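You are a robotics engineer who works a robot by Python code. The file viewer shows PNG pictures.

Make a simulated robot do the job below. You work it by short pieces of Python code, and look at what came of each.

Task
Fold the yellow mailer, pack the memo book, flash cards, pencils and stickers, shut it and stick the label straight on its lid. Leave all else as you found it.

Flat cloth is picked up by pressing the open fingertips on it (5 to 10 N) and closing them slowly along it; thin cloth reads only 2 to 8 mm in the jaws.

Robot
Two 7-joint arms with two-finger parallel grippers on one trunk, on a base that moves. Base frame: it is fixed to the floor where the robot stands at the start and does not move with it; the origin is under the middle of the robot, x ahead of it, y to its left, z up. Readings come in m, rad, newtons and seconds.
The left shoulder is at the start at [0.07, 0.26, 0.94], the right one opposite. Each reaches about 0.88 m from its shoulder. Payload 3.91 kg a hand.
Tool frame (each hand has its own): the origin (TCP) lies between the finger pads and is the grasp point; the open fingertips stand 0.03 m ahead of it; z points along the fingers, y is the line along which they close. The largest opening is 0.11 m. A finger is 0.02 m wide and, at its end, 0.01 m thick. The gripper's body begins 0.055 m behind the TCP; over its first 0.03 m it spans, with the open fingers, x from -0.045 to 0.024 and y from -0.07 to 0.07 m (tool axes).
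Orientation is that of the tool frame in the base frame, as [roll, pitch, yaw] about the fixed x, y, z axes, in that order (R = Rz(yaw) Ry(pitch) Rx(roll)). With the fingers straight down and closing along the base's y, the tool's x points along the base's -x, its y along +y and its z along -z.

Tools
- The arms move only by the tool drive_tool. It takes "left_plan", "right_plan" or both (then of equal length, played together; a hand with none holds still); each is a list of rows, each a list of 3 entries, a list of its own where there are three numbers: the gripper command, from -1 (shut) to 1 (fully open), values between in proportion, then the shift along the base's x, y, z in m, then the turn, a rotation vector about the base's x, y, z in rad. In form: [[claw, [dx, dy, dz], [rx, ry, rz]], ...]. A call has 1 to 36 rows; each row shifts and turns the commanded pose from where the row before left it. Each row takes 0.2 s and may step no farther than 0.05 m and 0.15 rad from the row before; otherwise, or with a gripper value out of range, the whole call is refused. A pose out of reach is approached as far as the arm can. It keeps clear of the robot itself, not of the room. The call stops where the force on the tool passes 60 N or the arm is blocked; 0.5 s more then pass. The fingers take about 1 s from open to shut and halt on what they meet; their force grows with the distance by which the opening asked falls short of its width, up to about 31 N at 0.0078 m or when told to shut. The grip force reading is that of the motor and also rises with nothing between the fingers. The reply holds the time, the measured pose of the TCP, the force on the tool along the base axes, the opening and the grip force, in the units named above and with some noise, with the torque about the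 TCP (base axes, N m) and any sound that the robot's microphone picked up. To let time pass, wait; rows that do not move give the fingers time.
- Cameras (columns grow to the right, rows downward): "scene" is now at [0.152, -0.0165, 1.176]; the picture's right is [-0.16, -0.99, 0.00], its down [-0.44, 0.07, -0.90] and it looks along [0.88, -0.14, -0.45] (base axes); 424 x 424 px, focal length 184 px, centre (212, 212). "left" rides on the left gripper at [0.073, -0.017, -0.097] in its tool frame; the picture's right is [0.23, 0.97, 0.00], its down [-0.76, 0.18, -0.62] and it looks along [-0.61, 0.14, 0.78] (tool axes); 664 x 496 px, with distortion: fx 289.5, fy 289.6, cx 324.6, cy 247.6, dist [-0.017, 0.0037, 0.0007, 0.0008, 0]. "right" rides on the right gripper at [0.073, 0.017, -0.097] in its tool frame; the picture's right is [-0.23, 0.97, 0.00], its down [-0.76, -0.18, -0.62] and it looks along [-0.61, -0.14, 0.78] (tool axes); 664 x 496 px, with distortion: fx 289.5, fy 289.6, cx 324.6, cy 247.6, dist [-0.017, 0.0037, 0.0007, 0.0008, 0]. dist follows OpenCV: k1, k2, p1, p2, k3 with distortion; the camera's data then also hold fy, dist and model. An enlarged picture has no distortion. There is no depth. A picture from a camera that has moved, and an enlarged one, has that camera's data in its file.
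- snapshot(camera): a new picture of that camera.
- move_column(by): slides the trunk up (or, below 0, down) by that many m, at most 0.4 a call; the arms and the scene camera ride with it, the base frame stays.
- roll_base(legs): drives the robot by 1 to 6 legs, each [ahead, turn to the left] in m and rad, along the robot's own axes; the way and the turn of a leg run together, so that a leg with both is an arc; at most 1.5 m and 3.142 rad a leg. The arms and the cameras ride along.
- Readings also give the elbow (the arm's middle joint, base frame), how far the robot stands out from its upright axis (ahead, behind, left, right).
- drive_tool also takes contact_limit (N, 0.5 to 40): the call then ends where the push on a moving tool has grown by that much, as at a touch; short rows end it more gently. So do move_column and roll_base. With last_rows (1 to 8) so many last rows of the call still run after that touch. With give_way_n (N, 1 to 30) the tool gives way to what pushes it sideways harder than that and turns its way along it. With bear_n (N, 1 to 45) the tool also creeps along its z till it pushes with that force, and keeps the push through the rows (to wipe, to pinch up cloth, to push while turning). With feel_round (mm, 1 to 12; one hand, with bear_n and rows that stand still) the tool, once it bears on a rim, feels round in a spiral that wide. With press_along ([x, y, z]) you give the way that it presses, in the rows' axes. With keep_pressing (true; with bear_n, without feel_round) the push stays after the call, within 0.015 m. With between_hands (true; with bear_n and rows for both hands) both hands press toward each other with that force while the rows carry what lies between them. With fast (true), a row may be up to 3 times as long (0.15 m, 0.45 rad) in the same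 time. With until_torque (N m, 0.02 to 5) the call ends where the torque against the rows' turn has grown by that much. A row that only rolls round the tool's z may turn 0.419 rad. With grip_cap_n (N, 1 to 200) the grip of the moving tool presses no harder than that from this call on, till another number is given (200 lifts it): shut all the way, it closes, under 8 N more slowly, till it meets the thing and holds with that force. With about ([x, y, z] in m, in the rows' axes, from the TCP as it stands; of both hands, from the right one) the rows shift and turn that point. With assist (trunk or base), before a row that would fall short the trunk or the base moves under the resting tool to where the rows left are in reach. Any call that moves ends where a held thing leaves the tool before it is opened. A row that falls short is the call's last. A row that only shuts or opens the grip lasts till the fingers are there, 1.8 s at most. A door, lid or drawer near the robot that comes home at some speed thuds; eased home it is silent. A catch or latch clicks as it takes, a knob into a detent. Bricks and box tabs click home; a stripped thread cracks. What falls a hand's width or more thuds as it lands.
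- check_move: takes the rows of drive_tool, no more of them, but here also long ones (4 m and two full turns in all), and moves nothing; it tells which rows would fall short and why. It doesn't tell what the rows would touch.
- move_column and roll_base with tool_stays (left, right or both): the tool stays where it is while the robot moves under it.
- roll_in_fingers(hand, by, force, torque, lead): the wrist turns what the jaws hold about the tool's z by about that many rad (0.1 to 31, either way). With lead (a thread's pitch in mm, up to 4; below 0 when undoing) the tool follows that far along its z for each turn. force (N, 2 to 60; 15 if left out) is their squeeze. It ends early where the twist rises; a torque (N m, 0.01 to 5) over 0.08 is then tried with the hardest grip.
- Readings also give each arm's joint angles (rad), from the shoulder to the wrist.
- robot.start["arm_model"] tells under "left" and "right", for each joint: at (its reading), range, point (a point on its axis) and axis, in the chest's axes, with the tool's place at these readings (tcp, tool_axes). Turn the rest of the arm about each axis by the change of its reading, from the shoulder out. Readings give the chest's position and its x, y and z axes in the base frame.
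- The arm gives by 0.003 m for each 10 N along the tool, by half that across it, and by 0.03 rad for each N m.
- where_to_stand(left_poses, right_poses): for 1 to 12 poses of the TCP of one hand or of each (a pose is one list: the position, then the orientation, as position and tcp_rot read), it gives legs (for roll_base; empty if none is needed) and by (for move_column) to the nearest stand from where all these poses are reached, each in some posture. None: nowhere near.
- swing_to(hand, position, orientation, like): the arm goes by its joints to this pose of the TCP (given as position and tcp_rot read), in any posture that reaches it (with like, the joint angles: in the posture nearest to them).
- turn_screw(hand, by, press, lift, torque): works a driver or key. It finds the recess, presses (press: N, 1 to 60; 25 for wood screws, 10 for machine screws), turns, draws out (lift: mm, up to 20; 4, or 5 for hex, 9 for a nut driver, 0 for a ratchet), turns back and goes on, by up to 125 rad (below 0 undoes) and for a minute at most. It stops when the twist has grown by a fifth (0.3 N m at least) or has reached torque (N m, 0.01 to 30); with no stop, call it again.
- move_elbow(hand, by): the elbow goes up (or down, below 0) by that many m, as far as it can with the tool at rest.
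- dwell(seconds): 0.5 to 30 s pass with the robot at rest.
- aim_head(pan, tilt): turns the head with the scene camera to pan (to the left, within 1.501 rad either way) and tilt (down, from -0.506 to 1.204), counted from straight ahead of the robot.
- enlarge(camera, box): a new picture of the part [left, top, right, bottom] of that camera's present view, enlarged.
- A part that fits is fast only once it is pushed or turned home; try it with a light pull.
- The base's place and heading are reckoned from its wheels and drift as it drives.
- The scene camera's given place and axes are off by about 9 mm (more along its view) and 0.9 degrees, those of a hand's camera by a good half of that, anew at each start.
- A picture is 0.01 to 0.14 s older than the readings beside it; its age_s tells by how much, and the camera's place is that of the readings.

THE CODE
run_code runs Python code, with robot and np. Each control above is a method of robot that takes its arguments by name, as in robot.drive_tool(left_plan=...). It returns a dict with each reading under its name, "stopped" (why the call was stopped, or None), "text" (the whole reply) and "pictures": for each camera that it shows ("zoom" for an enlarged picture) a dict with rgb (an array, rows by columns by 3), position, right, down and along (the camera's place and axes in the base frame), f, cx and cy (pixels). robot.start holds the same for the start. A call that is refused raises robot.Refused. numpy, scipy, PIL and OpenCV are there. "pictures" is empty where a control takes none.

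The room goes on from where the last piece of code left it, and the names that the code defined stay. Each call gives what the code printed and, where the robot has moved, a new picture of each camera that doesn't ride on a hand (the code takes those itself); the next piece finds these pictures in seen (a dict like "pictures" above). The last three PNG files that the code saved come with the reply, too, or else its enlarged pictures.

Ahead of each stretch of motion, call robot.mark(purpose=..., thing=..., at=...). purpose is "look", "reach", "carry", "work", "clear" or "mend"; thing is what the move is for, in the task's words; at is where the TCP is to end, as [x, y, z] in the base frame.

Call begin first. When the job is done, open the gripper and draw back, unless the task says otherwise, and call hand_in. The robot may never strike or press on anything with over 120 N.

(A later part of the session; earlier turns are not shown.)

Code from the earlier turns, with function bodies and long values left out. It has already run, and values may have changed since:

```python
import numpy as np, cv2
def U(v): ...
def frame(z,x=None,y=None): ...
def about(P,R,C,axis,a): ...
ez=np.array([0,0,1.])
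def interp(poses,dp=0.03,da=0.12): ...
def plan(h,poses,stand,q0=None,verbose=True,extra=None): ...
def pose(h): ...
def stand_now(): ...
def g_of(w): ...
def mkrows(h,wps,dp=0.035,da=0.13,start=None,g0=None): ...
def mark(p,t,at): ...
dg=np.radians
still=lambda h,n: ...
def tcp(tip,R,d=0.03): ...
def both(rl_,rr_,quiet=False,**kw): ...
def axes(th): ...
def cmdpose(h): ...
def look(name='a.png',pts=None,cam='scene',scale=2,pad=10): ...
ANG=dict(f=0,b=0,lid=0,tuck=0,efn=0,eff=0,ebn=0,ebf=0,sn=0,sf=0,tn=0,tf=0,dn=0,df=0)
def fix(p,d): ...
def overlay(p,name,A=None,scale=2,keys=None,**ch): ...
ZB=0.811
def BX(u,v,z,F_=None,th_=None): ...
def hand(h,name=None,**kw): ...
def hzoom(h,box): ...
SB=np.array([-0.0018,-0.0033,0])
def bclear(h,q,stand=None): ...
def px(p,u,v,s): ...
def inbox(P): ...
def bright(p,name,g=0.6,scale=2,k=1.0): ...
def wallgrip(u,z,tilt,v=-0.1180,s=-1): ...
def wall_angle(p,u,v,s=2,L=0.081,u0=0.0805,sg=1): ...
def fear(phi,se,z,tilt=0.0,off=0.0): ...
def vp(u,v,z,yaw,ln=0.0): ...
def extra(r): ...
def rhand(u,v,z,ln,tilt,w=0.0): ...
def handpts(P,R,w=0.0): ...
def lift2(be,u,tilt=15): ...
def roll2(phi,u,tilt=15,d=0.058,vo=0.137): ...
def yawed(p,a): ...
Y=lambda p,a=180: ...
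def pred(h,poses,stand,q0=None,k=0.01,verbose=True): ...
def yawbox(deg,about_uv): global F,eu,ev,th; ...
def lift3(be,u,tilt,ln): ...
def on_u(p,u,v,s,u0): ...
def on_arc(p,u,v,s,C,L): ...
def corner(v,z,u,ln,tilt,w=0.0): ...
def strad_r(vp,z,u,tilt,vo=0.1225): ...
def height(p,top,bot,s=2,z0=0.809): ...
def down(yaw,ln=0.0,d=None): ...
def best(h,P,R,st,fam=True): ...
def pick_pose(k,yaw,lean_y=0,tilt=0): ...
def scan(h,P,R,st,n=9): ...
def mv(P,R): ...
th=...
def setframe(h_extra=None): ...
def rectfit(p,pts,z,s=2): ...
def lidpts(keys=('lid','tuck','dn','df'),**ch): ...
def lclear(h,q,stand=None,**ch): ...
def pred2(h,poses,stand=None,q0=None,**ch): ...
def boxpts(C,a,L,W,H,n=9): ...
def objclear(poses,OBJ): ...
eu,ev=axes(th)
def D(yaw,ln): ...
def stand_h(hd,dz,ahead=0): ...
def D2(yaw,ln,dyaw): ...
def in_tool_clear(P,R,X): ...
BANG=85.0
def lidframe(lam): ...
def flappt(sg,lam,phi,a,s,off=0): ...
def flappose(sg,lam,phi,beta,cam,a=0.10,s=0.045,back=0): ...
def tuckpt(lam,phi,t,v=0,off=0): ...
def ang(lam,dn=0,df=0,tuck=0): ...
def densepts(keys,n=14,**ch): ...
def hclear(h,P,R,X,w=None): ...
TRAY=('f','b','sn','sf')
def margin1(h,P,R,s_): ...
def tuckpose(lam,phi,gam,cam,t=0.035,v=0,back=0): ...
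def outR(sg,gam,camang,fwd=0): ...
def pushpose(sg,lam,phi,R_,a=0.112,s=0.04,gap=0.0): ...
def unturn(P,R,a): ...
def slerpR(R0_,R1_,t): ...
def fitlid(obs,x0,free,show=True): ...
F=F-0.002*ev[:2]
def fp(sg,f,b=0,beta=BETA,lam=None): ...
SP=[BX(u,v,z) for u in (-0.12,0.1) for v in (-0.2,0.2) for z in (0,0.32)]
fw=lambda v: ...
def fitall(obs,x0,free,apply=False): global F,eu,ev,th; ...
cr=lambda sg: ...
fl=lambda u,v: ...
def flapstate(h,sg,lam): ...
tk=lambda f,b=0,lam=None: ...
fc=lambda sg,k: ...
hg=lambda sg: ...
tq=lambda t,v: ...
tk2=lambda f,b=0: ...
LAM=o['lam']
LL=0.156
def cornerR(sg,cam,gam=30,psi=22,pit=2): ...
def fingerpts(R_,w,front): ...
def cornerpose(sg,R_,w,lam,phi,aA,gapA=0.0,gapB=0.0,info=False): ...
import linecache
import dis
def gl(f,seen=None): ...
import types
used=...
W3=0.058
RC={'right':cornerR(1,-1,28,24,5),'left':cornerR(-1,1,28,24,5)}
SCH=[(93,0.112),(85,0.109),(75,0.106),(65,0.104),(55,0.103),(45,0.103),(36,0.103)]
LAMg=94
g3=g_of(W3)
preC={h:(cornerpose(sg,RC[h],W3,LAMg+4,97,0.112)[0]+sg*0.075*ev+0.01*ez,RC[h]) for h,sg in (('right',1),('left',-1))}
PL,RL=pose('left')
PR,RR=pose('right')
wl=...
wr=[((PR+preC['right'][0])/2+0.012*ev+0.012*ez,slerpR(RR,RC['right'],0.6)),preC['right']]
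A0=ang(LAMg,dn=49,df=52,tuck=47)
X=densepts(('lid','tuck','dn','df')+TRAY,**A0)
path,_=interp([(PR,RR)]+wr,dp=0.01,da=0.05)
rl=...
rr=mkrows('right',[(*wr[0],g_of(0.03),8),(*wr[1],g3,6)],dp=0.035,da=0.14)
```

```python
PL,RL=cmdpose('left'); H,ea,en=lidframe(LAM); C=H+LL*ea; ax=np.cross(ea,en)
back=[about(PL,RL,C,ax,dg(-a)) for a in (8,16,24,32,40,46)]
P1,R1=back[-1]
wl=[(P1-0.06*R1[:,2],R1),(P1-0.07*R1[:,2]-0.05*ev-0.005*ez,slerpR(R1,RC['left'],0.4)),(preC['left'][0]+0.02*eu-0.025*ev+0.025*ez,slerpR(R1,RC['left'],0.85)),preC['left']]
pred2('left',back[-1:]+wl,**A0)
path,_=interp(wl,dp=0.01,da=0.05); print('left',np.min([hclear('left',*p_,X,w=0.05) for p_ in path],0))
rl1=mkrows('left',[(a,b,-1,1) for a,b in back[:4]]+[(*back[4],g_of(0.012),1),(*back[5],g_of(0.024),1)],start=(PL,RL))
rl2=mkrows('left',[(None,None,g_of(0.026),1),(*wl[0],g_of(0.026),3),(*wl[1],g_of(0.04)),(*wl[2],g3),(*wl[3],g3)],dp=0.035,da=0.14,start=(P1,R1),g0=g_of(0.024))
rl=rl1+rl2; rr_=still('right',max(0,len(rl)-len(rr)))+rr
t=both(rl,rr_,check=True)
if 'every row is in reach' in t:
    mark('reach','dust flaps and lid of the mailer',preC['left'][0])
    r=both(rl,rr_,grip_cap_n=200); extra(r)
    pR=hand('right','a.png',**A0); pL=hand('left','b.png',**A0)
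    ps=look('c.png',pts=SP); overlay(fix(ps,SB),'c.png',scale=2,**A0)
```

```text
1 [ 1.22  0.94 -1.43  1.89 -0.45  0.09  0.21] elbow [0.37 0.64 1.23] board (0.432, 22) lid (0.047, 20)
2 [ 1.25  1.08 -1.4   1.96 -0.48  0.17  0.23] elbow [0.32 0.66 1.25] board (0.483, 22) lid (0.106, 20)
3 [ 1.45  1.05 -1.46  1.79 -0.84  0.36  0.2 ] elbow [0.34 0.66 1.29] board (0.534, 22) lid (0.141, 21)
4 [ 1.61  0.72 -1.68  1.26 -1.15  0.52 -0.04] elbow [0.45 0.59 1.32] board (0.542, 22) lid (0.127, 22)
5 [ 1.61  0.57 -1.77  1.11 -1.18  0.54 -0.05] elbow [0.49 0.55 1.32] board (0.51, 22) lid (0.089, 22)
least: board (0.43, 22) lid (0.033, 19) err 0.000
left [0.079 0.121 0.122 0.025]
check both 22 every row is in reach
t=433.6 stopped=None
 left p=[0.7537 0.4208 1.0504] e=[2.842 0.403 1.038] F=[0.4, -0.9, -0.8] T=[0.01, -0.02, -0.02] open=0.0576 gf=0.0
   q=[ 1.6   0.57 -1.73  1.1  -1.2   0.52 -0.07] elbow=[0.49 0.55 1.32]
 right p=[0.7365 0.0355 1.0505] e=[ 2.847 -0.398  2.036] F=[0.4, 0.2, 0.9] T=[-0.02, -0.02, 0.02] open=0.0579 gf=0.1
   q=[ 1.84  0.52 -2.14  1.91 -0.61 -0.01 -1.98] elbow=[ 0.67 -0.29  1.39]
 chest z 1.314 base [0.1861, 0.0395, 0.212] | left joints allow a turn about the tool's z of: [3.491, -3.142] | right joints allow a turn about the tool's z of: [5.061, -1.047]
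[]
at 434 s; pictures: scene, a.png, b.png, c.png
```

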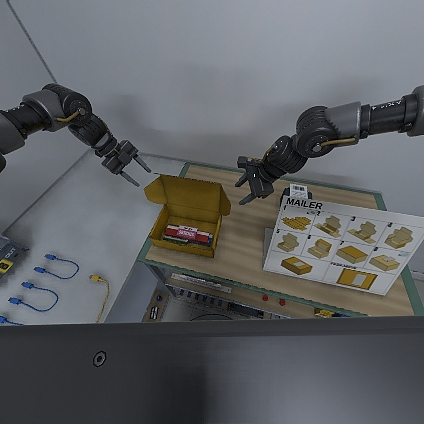

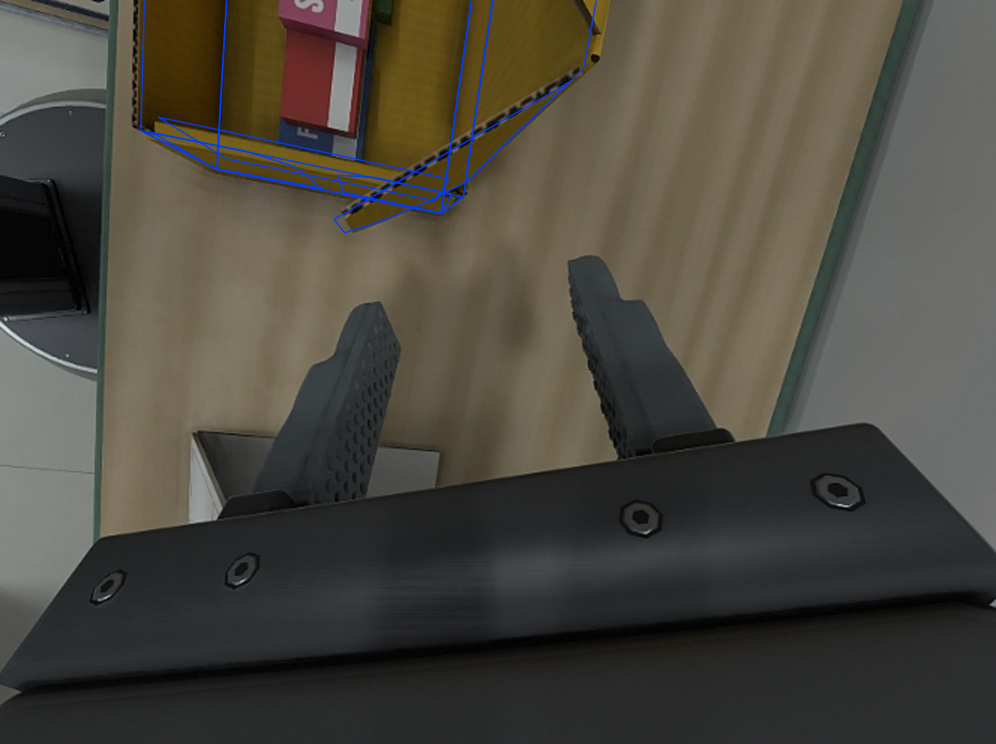

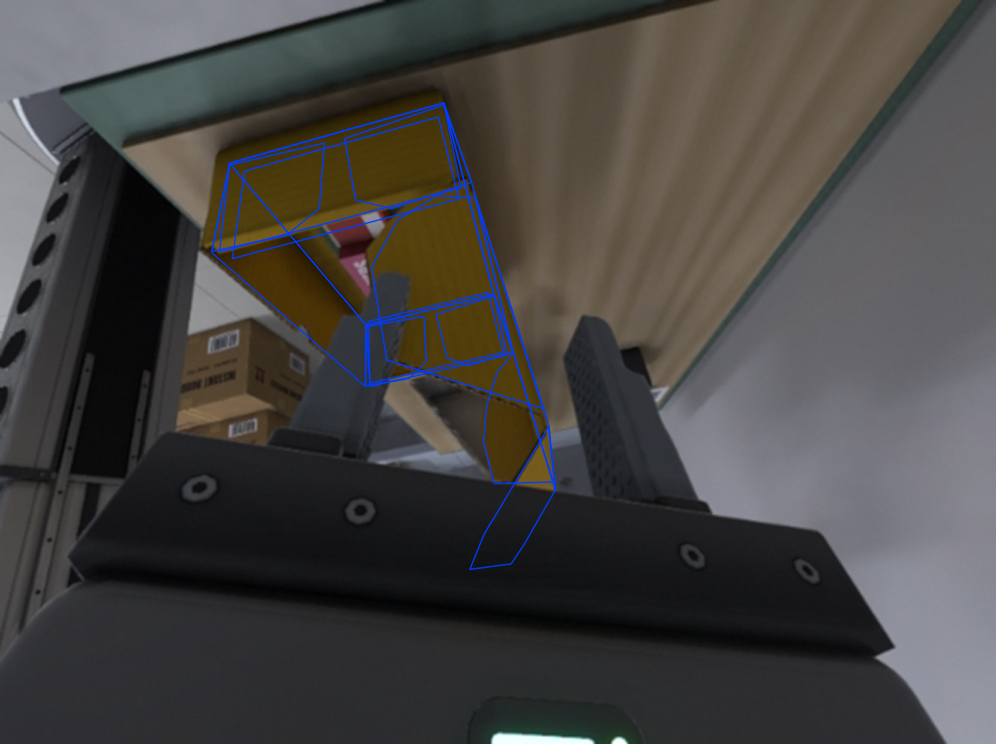

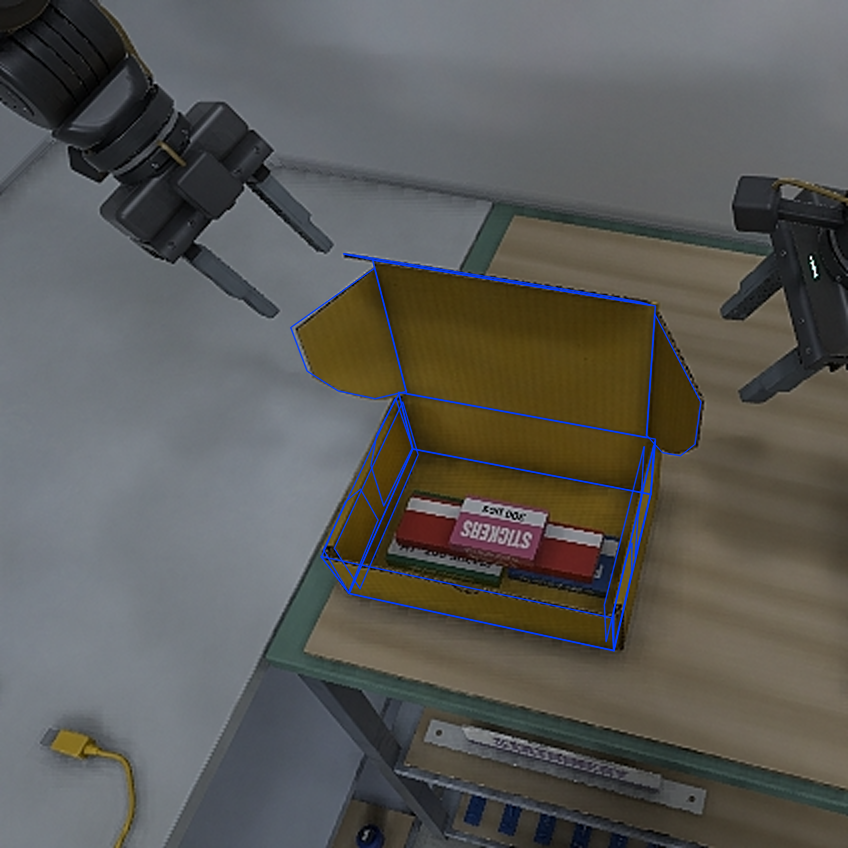

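```python
LAM=94; ANG.update(A0)
HS=(('right',1),('left',-1))
tg={h:cornerpose(sg,RC[h],W3,LAM+3,97,0.112) for h,sg in HS}
for h,sg in HS:
    P_,R_=tg[h]; H,ea,en=lidframe(LAM); B=P_+fingerpts(R_,W3,False); print(h,'B behind lid by',np.round(-((B-H)@en)[[0,4,8,12,1,9,2,10]],4),np.round(((B-H)@ea)[[0,8,1,9,2,10]],3))
rw={h:mkrows(h,[(tg[h][0]+sg*0.05*ev,RC[h],g3,1),(*tg[h],g3,5)],dp=0.03) for h,sg in HS}
mark('work','dust flaps and lid of the mailer',tg['right'][0])
r=both(rw['left'],rw['right']); extra(r)
A1=ang(94,dn=97,df=97,tuck=47)
pR=hand('right','a.png',**A1); pL=hand('left','b.png',**A1)
ps=look('c.png',pts=SP); overlay(fix(ps,SB),'c.png',scale=2,**A1)
```

```text
right B behind lid by [0.0169 0.0248 0.0085 0.0164 0.015  0.0066 0.0129 0.0045] [0.127 0.134 0.139 0.146 0.152 0.159]
left B behind lid by [0.0085 0.0164 0.0169 0.0248 0.0066 0.015  0.0045 0.0129] [0.134 0.127 0.146 0.139 0.159 0.152]
t=435.2 stopped=None
 left p=[0.7456 0.3438 1.0383] e=[2.84  0.402 1.037] F=[0.6, 1.8, 0.1] T=[0.05, -0.01, -0.08] open=0.0575 gf=0.7
   q=[ 1.55  0.54 -1.66  1.3  -1.13  0.38  0.15] elbow=[0.5  0.54 1.3 ]
 right p=[0.7398 0.1113 1.0385] e=[ 2.845 -0.406  2.038] F=[-1.2, -2.2, 0.3] T=[-0.06, 0.0, 0.09] open=0.0577 gf=0.5
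   q=[ 1.79  0.33 -2.1   1.76 -0.6  -0.01 -1.91] elbow=[ 0.68 -0.22  1.38]
 chest z 1.315 base [0.1861, 0.0395, 0.212] | left joints allow a turn about the tool's z of: [3.665, -2.967] | right joints allow a turn about the tool's z of: [5.236, -1.222]
[]
at 435 s; pictures: scene, a.png, b.png, c.png
```

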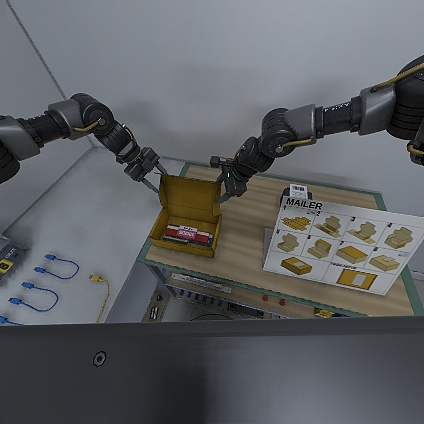

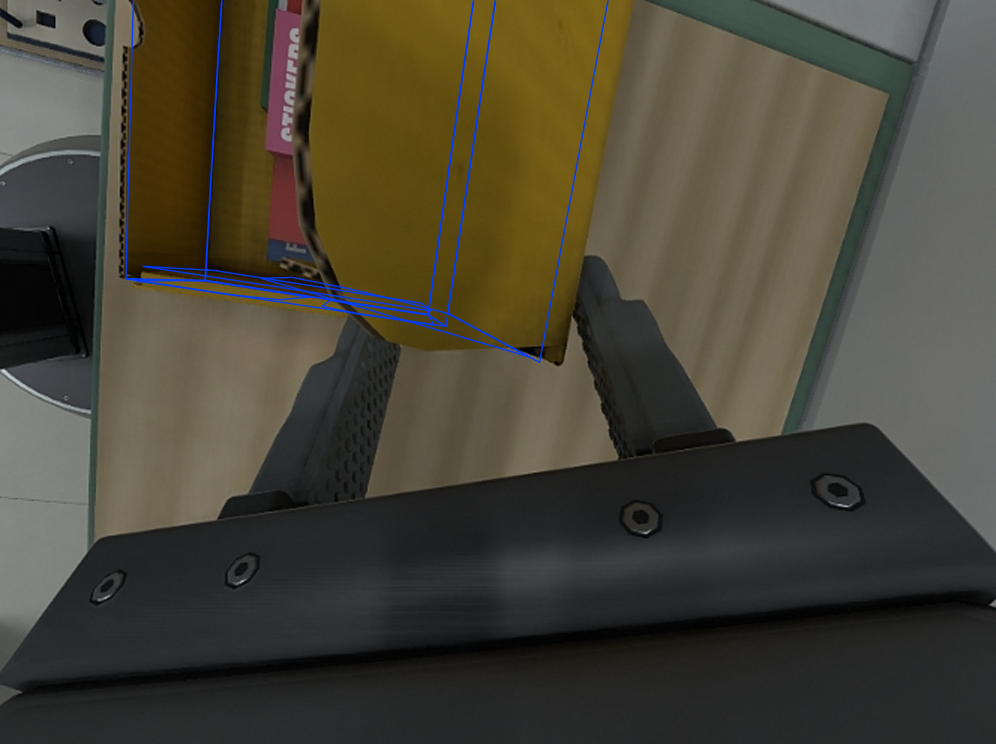

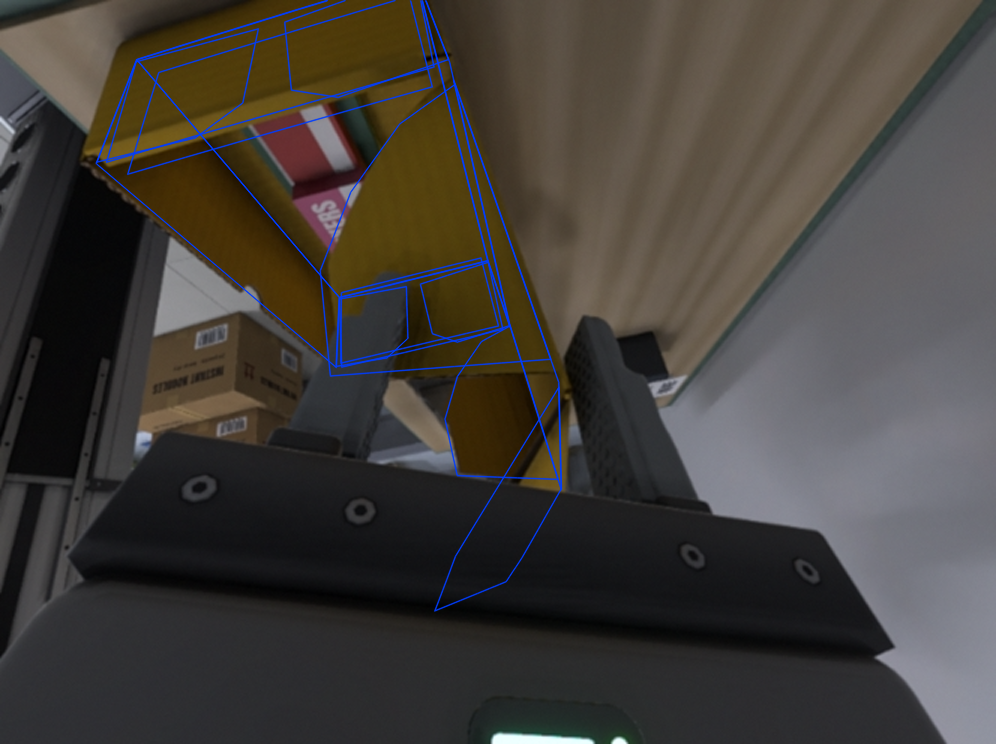

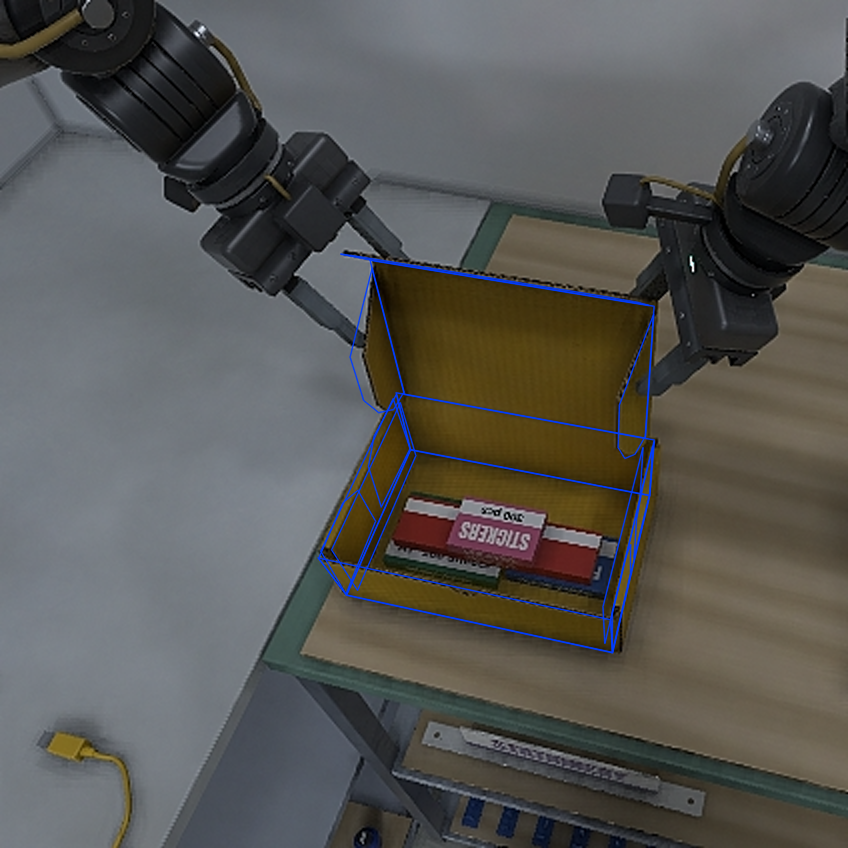

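```python
SCH=np.array([(97,0.112),(85,0.109),(75,0.106),(65,0.104),(55,0.103),(45,0.103),(30,0.103)])
aA=lambda l: float(np.interp(l,SCH[::-1,0],SCH[::-1,1]))
PH3={'right':97,'left':95}
cp=lambda h,sg,l: cornerpose(sg,RC[h],W3,l,PH3[h],aA(l))
rw={h:mkrows(h,[(*cp(h,sg,l),g3,1) for l in np.arange(93,61,-4.4)],start=tg[h]) for h,sg in HS}
l_now=np.arange(93,61,-4.4)[-1]; print(l_now)
mark('work','lid of the mailer',cp('right',1,38)[0])
r=both(rw['left'],rw['right']); extra(r)
A1=ang(l_now,dn=99,df=97,tuck=47)
pR=hand('right','a.png',**A1); pL=hand('left','b.png',**A1)
ps=look('c.png',pts=SP); overlay(fix(ps,SB),'c.png',scale=2,**A1)
```

```text
62.19999999999996
t=437.2 stopped=None
 left p=[0.6844 0.3468 0.9898] e=[2.844 0.407 1.038] F=[0.7, 1.2, 0.5] T=[0.07, -0.06, -0.01] open=0.0575 gf=0.8
   q=[ 1.43  0.68 -1.63  1.56 -1.06  0.24  0.22] elbow=[0.46 0.58 1.27]
 right p=[0.6783 0.1142 0.988 ] e=[ 2.842 -0.405  2.04 ] F=[2.1, -1.1, 0.9] T=[-0.03, -0.05, -0.02] open=0.0583 gf=1.5
   q=[ 1.68  0.31 -2.12  1.91 -0.58 -0.24 -1.86] elbow=[ 0.69 -0.21  1.34]
 chest z 1.315 base [0.1861, 0.0395, 0.212] | left joints allow a turn about the tool's z of: [3.491, -2.793] | right joints allow a turn about the tool's z of: [5.061, -1.222]
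[]
at 437 s; pictures: scene, a.png, b.png, c.png
```

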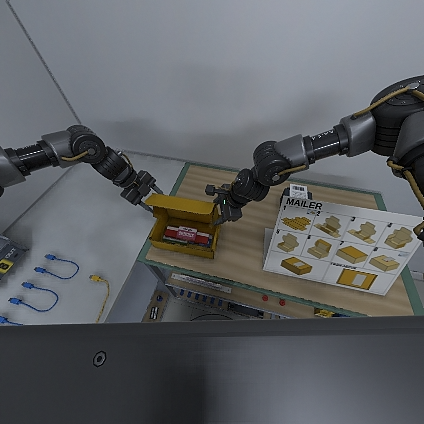

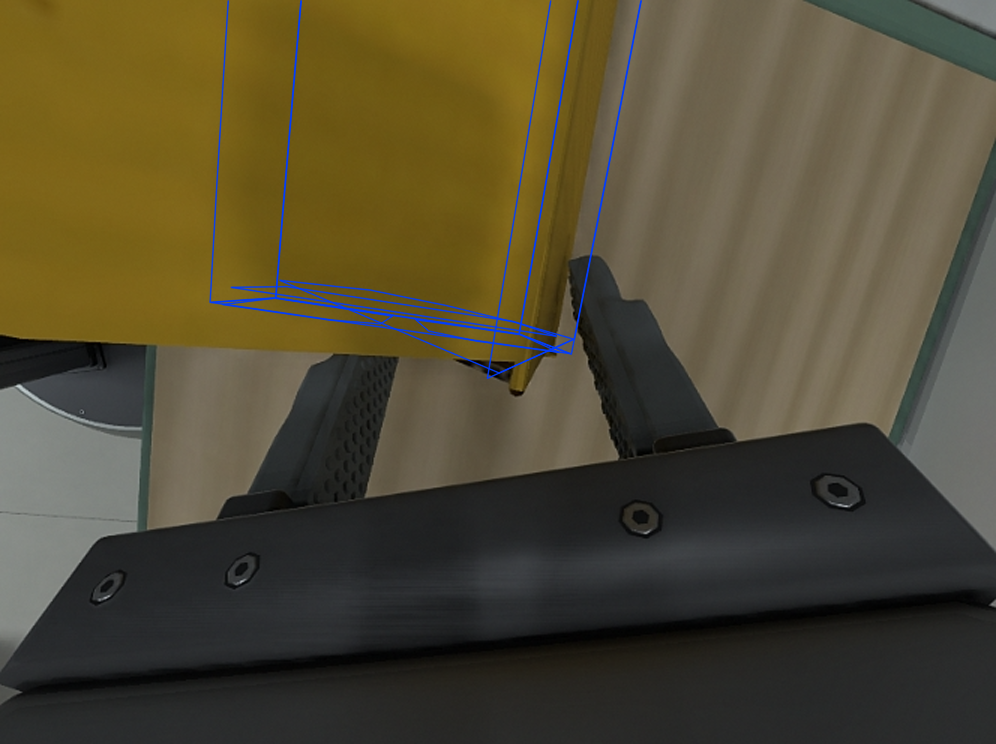

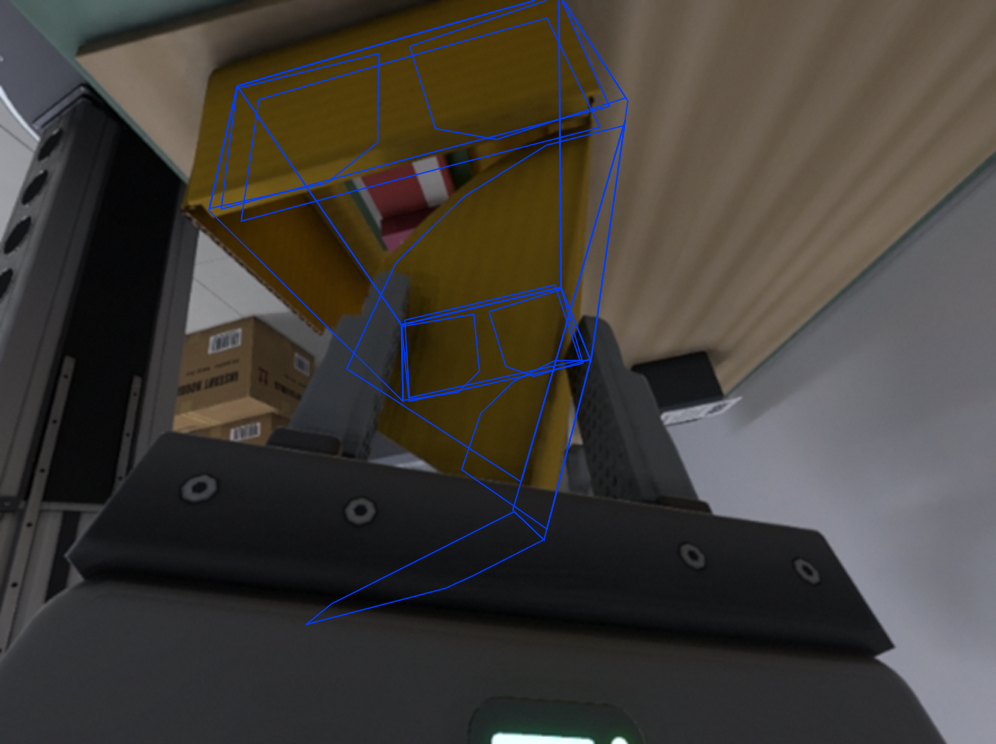

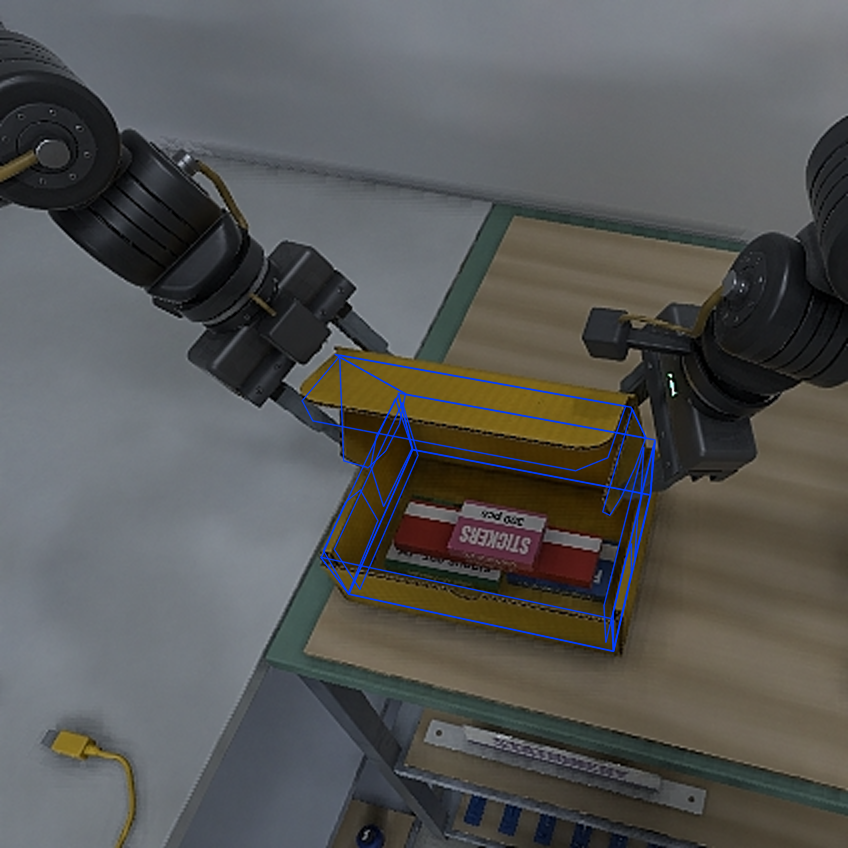

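```python
zL=hzoom('left',[110,0,450,255]); bright(zL,'a.png',g=0.6,scale=1.8)
zs=look('c.png',pts=[BX(u,v,z) for u in (-0.1,0.09) for v in (-0.13,0.13) for z in (0.03,0.22)],pad=4); bright(zs,'c.png',g=0.6,scale=2.6)
```

```text
at 437 s; pictures: a.png, c.png
```

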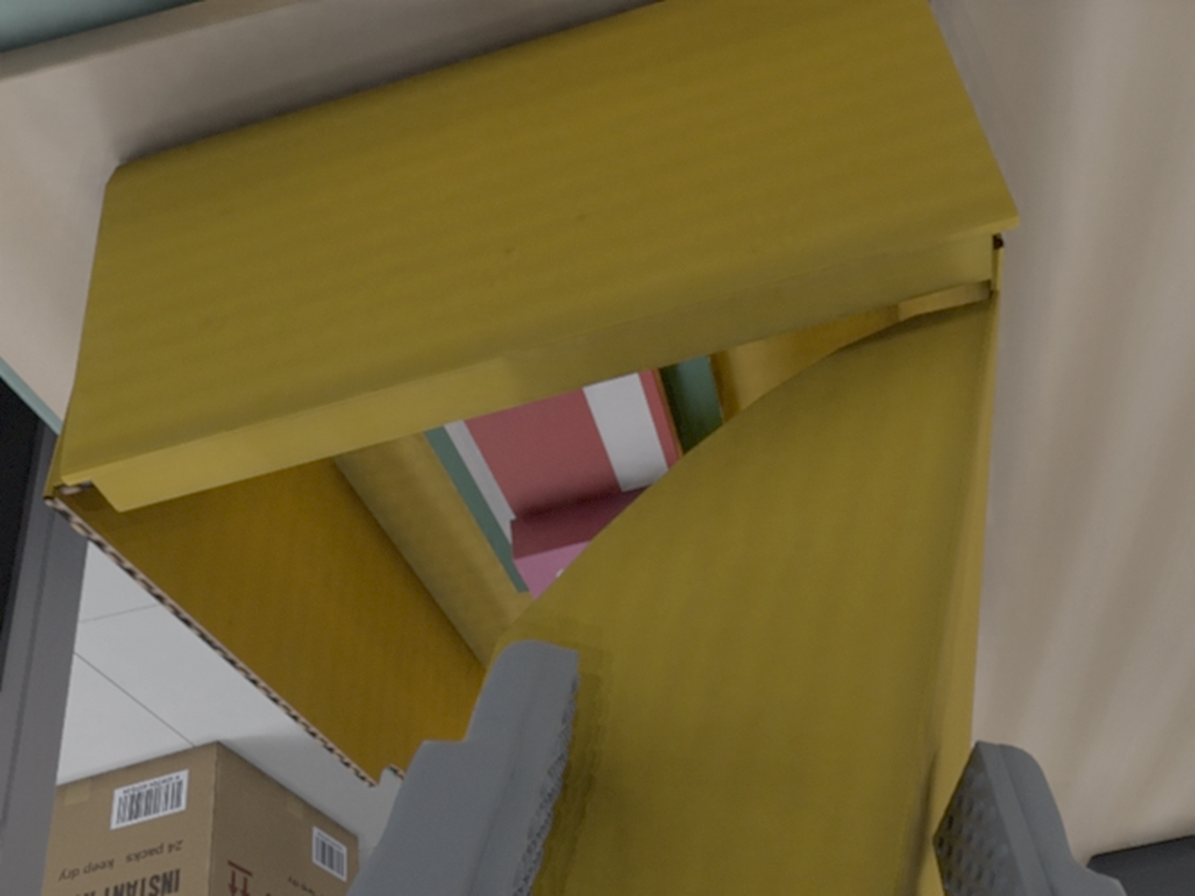

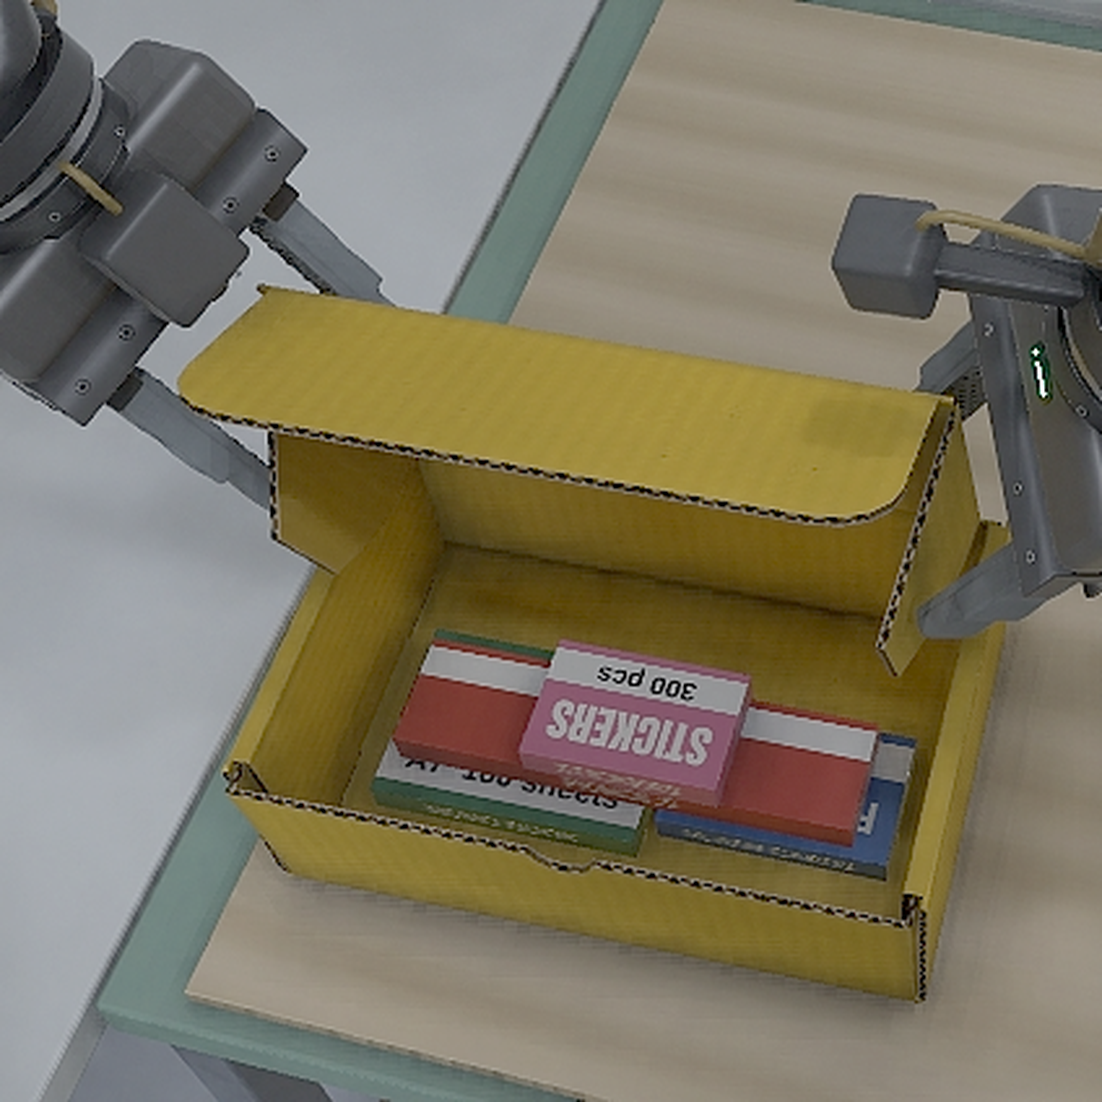

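```python
def withb(fn):
    def g(q):
        global BANG
        b0=BANG; BANG=q['b']; W=fn(q); BANG=b0; return W
    return g
lidp=lambda a,v:withb(lambda q:lidframe(q['lam'])[0]+a*lidframe(q['lam'])[1]+v*ev)
zsf=fix(zs,SB)
ob=[(px(zL,50,497,1.8),fw(-0.12)),(px(zL,112,175,1.8),lambda q:BX(0.080,-0.123,0)),(px(zL,1018,220,1.8),lambda q:BX(-0.080,-0.124,0.08)),(px(zL,993,290,1.8),lidp(0,-0.111)),
    (px(pR,517,392,1.5),lidp(LL,0.11)),(px(zsf,262,289,2.6),lidp(LL,-0.11)),(px(zsf,948,400,2.6),lidp(LL,0.11)),(px(zsf,228,792,2.6),fw(-0.12)),(px(zsf,918,923,2.6),fw(0.12)),(px(zsf,921,1000,2.6),lambda q:BX(0.080,0.122,0))]
o=fitall(ob,dict(lam=67,b=90),['lam','b','du','dv','yaw'])
o=fitall(ob[:5],dict(lam=67,b=90),['lam','b','du','dv'])
```

```text
{'lam': 67.5922, 'b': 89.4006, 'du': 0.0048, 'dv': -0.0005, 'yaw': 1.0569} resid mm [ 5.1  2.   4.1  6.7 -3.2 -0.5  1.3  1.7 -0.  -1.7 -4.4 -1.2 -2.3 -0.9 -4.4 -0.7 -5.  -0.  -3.5  0.9]
{'lam': 69.5291, 'b': 90.1796, 'du': 0.0068, 'dv': -0.0026} resid mm [ 1.6 -1.5  0.8  1.5 -2.7 -1.4  0.1  1.3  0.6 -3. ]
at 437 s; pictures: none, as the robot has not moved
```

```python
F=F+0.006*eu[:2]-0.0015*ev[:2]; th+=dg(0.8); eu,ev=axes(th); BANG=90.0; LAM=69
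def cstate(h,sg,lam):
    P,R=pose(h); H_,ea_,en_=lidframe(lam); A=P+fingerpts(R,W3,True); B=P+fingerpts(R,W3,False)
    pa=A[(sg*A@ev).argmin()]; d=pa-(H_+sg*0.1125*ev); tb=B[[0,4,8,12]]; pb=tb[(tb@en_).argmax()]
    print(h,'A a %.3f n %.3f angle %.1f  z %.3f| B a %.3f n %.4f v %.3f'%(d@ea_,d@en_,np.degrees(np.arctan2(d@en_,sg*d@ev)),A[:,2].min()-ZB,(pb-H_)@ea_,(pb-H_)@en_,(pb-H_)@ev))
for h,sg in HS: cstate(h,sg,LAM)
aA=lambda l: float(np.interp(l,[30,45,69],[0.103,0.101,0.099]))
PH3={'right':96,'left':96}
for h,sg in HS:
    print(h,'offset now',np.round(inbox(cp(h,sg,LAM)[0])-inbox(pose(h)[0]),4)); cornerpose(sg,RC[h],W3,37,96,aA(37),info=True)
```

```text
right A a 0.091 n 0.054 angle 96.4  z 0.138| B a 0.087 n -0.0006 v 0.086
left A a 0.092 n 0.052 angle 98.3  z 0.140| B a 0.088 n -0.0020 v -0.084
right offset now [0.002  0.0004 0.0078]
lam 37 phi 96  A: a 0.102 s 0.041 lowest z 0.100 | B: a 0.059 v 0.103 deepest -0.0015
left offset now [ 0.0029 -0.0019  0.0062]
lam 37 phi 96  A: a 0.102 s 0.041 lowest z 0.100 | B: a 0.060 v -0.101 deepest -0.0015
at 437 s; pictures: none, as the robot has not moved
```

```python
aA=lambda l: float(np.interp(l,[37,50,69],[0.098,0.094,0.092]))
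ls=np.linspace(69,37,9)[1:]
rw={h:mkrows(h,[(*cp(h,sg,l),g3,1) for l in ls]) for h,sg in HS}
mark('work','lid of the mailer',cp('right',1,37)[0])
r=both(rw['left'],rw['right']); extra(r)
LAM=37; ANG.update(ang(LAM,dn=96,df=96,tuck=46))
for h,sg in HS: cstate(h,sg,LAM)
pR=hand('right','a.png'); pL=hand('left','b.png')
SP2=[BX(u,v,z) for u in (-0.1,0.12) for v in (-0.15,0.15) for z in (0.0,0.2)]
zs=look('c.png',pts=SP2,pad=4); bright(zs,'c.png',g=0.6,scale=2.6)
```

```text
t=439.2 stopped=None
 left p=[0.662  0.351  0.9466] e=[2.848 0.398 1.04 ] F=[2.4, 0.7, 3.5] T=[-0.09, -0.08, 0.0] open=0.0584 gf=1.1
   q=[ 1.34  0.71 -1.64  1.6  -1.    0.17  0.19] elbow=[0.45 0.59 1.24]
 right p=[0.6591 0.1125 0.9493] e=[ 2.846 -0.397  2.039] F=[0.8, -3.3, 1.4] T=[-0.01, -0.12, 0.05] open=0.0582 gf=0.8
   q=[ 1.62  0.28 -2.17  1.91 -0.53 -0.32 -1.87] elbow=[ 0.69 -0.2   1.31]
 chest z 1.315 base [0.1861, 0.0395, 0.212] | left joints allow a turn about the tool's z of: [3.491, -2.967] | right joints allow a turn about the tool's z of: [5.061, -1.222]
[]
right A a 0.098 n 0.040 angle 95.2  z 0.099| B a 0.055 n -0.0031 v 0.103
left A a 0.098 n 0.043 angle 94.6  z 0.096| B a 0.055 n 0.0004 v -0.102
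at 439 s; pictures: scene, a.png, b.png, c.png
```

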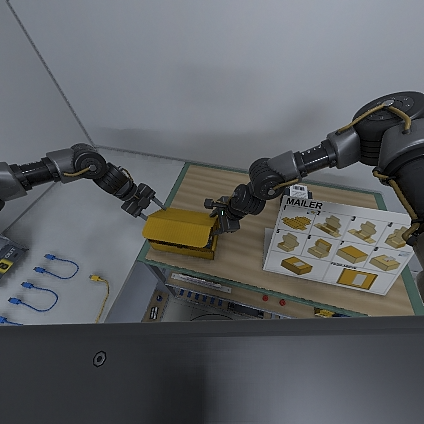

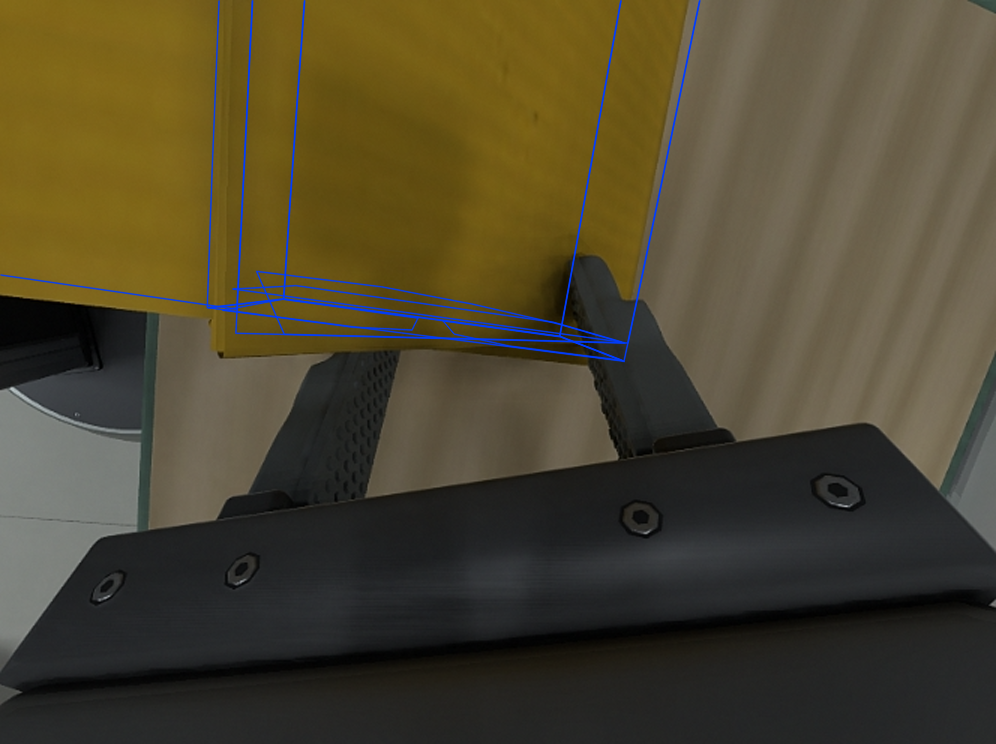

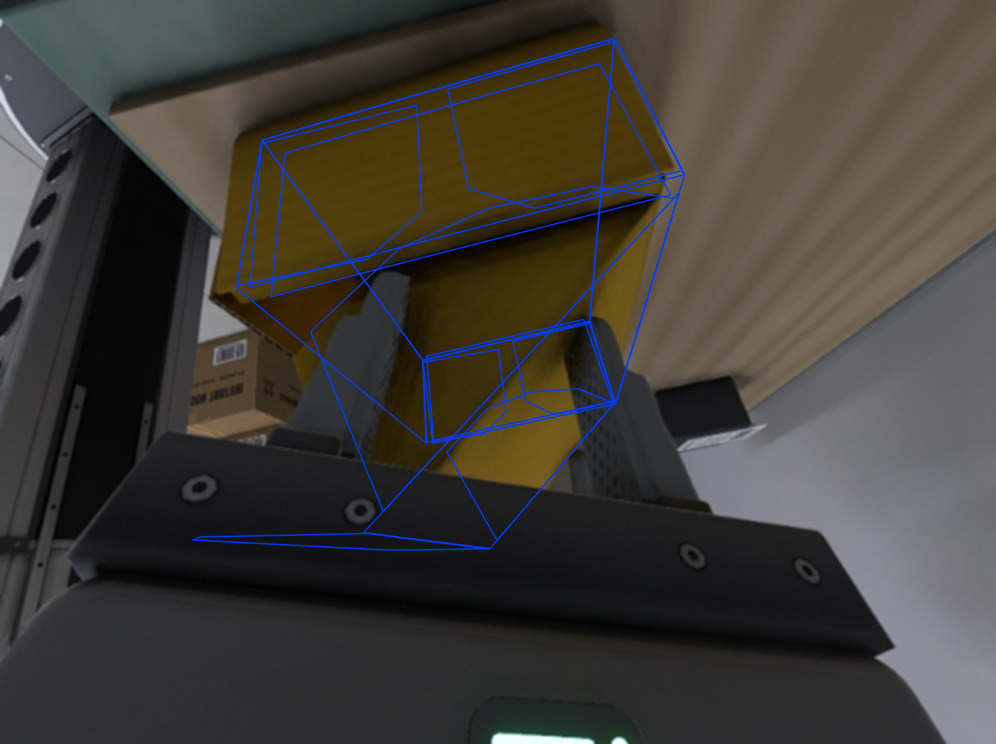

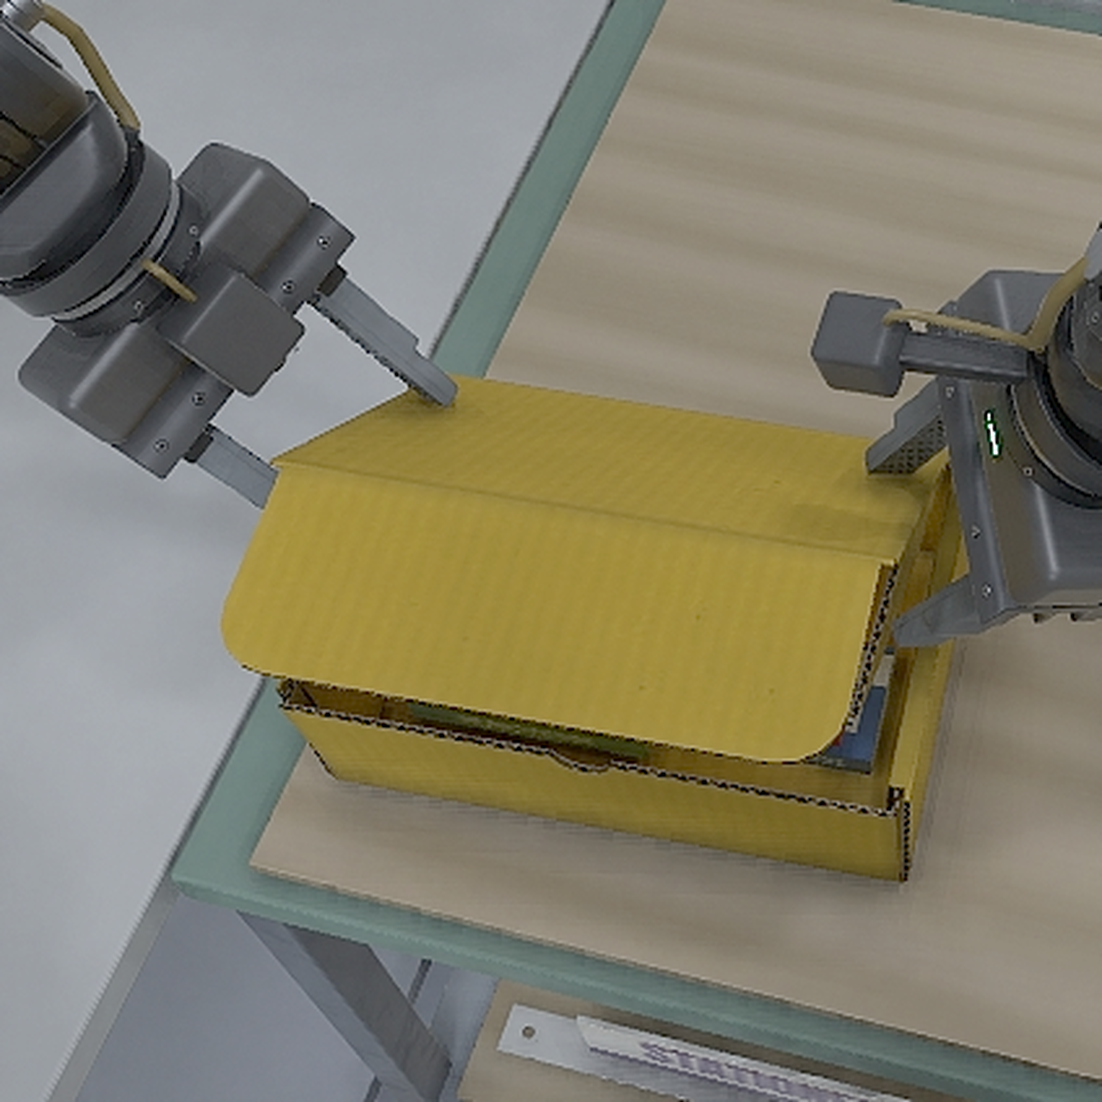

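```python
zsf=fix(zs,SB); tkp=lambda t,v:withb(lambda q:lidframe(q['lam'])[0]+LL*lidframe(q['lam'])[1]+v*ev+t*tuckpt(q['lam'],q['tuck'],0)[1])
ob=[(px(pL,212,298,1.5),fw(-0.12)),(px(pL,236,136,1.5),lambda q:BX(0.080,-0.123,0)),(px(pL,601,22,1.5),lambda q:BX(-0.080,-0.123,0)),(px(pL,662,197,1.5),lidp(0,-0.111)),
    (px(pR,220,355,1.5),lidp(LL,0.11)),
    (px(zsf,274,461,2.6),lidp(LL,-0.11)),(px(zsf,893,562,2.6),lidp(LL,0.11)),(px(zsf,279,703,2.6),fw(-0.12)),(px(zsf,903,814,2.6),fw(0.12)),(px(zsf,905,880,2.6),lambda q:BX(0.080,0.122,0))]
o=fitall(ob[:5],dict(lam=38,b=90),['lam','b','du','dv'])
o=fitall(ob,dict(lam=38,b=90),['lam','b','du','dv','yaw'])
o2=fitall([(px(zsf,800,763,2.6),tkp(0.078,0.08)),(px(zsf,268,675,2.6),tkp(0.078,-0.085))]+ob[5:],dict(lam=38,b=90,tuck=46),['lam','du','dv','yaw','tuck'])
```

```text
{'lam': 45.1054, 'b': 89.6049, 'du': 0.0074, 'dv': -0.001} resid mm [ 0.8 -3.6  0.5 -0.9 -1.2  3.5 -0.9 -0.8  0.9 -2.1]
{'lam': 39.9819, 'b': 89.1407, 'du': 0.0047, 'dv': 0.0013, 'yaw': 1.6596} resid mm [ 4.2 -0.3  3.5  4.4 -2.2  3.8 -0.8 -0.9  2.1 -0.8 -2.9  1.1 -2.5 -0.7 -2.6  1.  -4.4 -1.3 -2.9  0.2]
{'lam': 41.0489, 'du': 0.0043, 'dv': 0.0061, 'yaw': 1.9392, 'tuck': 46.6874} resid mm [-11.1  -0.6   0.5   1.8   1.6   0.2   2.7  -2.4   2.6   2.3   1.   -1.2   2.6   0.3]
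at 439 s; pictures: none, as the robot has not moved
```

```python
F=F+0.006*eu[:2]; th+=dg(1.5); eu,ev=axes(th); LAM=41.5; BANG=89.5; ANG.update(ang(LAM,dn=92,df=92,tuck=46.5)); SB2=SB-0.005*ev
for h,sg in HS: cstate(h,sg,LAM)
def tuckgrip(lam,phi,t=0.04,d=0.035,v=0.0,gam=22,gapA=0,gapB=0,b=None):
    global BANG
    b0=BANG; BANG=b0 if b is None else b
    H_,ea_,en_=lidframe(lam); BANG=b0
    K=H_+LL*ea_+v*ev; et=np.cos(dg(phi))*ea_+np.sin(dg(phi))*en_; no=np.sin(dg(phi))*ea_-np.cos(dg(phi))*en_
    return pair(K+t*et+(0.0015+gapA)*no,K-d*ea_-(0.0015+gapB)*en_,gam)
def pair(PA,PB,gam):
    y=U(PA-PB); w=np.linalg.norm(PA-PB); z0=np.cross(y,ev); z0*=-np.sign(z0[2])
    z=np.cos(dg(gam))*z0+np.sin(dg(gam))*ev; x=-(np.cos(dg(gam))*ev-np.sin(dg(gam))*z0); R_=frame(z,x=x)
    T=(PA+PB)/2+0.008*R_[:,0]*(-1)   # the outer corner of the tips touches
    return tcp(T,R_,0.029),R_,g_of(w)
for gam in (10,22,35):
    seq=[tuckgrip(41.5,46.5,gapA=0.015,gapB=0.015,gam=gam)]+[tuckgrip(l,f,gam=gam,b=b) for l,f,b in [(39,46,89.5),(38,70,88),(36,101,86),(28,101,86),(22,100,86)]]
    m,qs=plan('left',[s[:2] for s in seq],stand_now(),verbose=False)
    print(gam,round(m,2),[np.round(q,1).tolist() for q in qs[::2]+qs[-1:]] if qs else None,[round((s[2]+1)*0.055,4) for s in seq])
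    print('   x.z',seq[3][1][:,0]@U(np.cross(seq[3][1][:,1],ev)),np.round(seq[3][1][:,0],2),np.round(seq[3][1][:,2],2),'tray',hclear('left',*seq[-1][:2],densepts(TRAY),w=0.048))
```

```text
right A a 0.092 n 0.046 angle 95.2  z 0.099| B a 0.053 n -0.0005 v 0.104
left A a 0.088 n 0.045 angle 93.8  z 0.096| B a 0.060 n -0.0002 v -0.087
10 0.27 [[1.8, 0.2, -2.1, 1.7, -1.0, 0.5, 1.3], [1.8, 0.3, -2.1, 2.0, -0.9, 0.0, 1.4], [1.6, 0.4, -2.1, 2.2, -1.0, -0.8, 1.4], [1.5, 0.4, -2.1, 2.2, -1.0, -0.9, 1.4]] [0.082, 0.0702, 0.0632, 0.0502, 0.0502, 0.0507]
   x.z 0.17364817766693033 [ 0.05  0.99 -0.16] [ 0.32 -0.17 -0.93] tray [0.089 0.13  0.106 0.016]
22 0.29 [[1.7, 0.4, -2.0, 1.7, -0.9, 0.5, 1.2], [1.6, 0.5, -1.9, 1.9, -0.9, 0.1, 1.2], [1.4, 0.6, -1.8, 2.2, -0.7, -0.6, 1.0], [1.2, 0.7, -1.8, 2.2, -0.6, -0.8, 0.8]] [0.082, 0.0702, 0.0632, 0.0502, 0.0502, 0.0507]
   x.z 0.37460659341591207 [ 0.11  0.93 -0.35] [ 0.3  -0.37 -0.88] tray [0.081 0.122 0.084 0.017]
35 0.36 [[1.6, 0.5, -1.8, 1.7, -0.9, 0.5, 1.2], [1.6, 0.6, -2.0, 1.9, -0.6, 0.2, 1.1], [1.4, 0.8, -2.0, 2.1, -0.3, -0.4, 0.7], [1.3, 0.8, -2.0, 2.1, -0.2, -0.4, 0.5]] [0.082, 0.0702, 0.0632, 0.0502, 0.0502, 0.0507]
   x.z 0.573576436351046 [ 0.18  0.82 -0.54] [ 0.27 -0.57 -0.77] tray [0.069 0.107 0.058 0.017]
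at 439 s; pictures: none, as the robot has not moved
```

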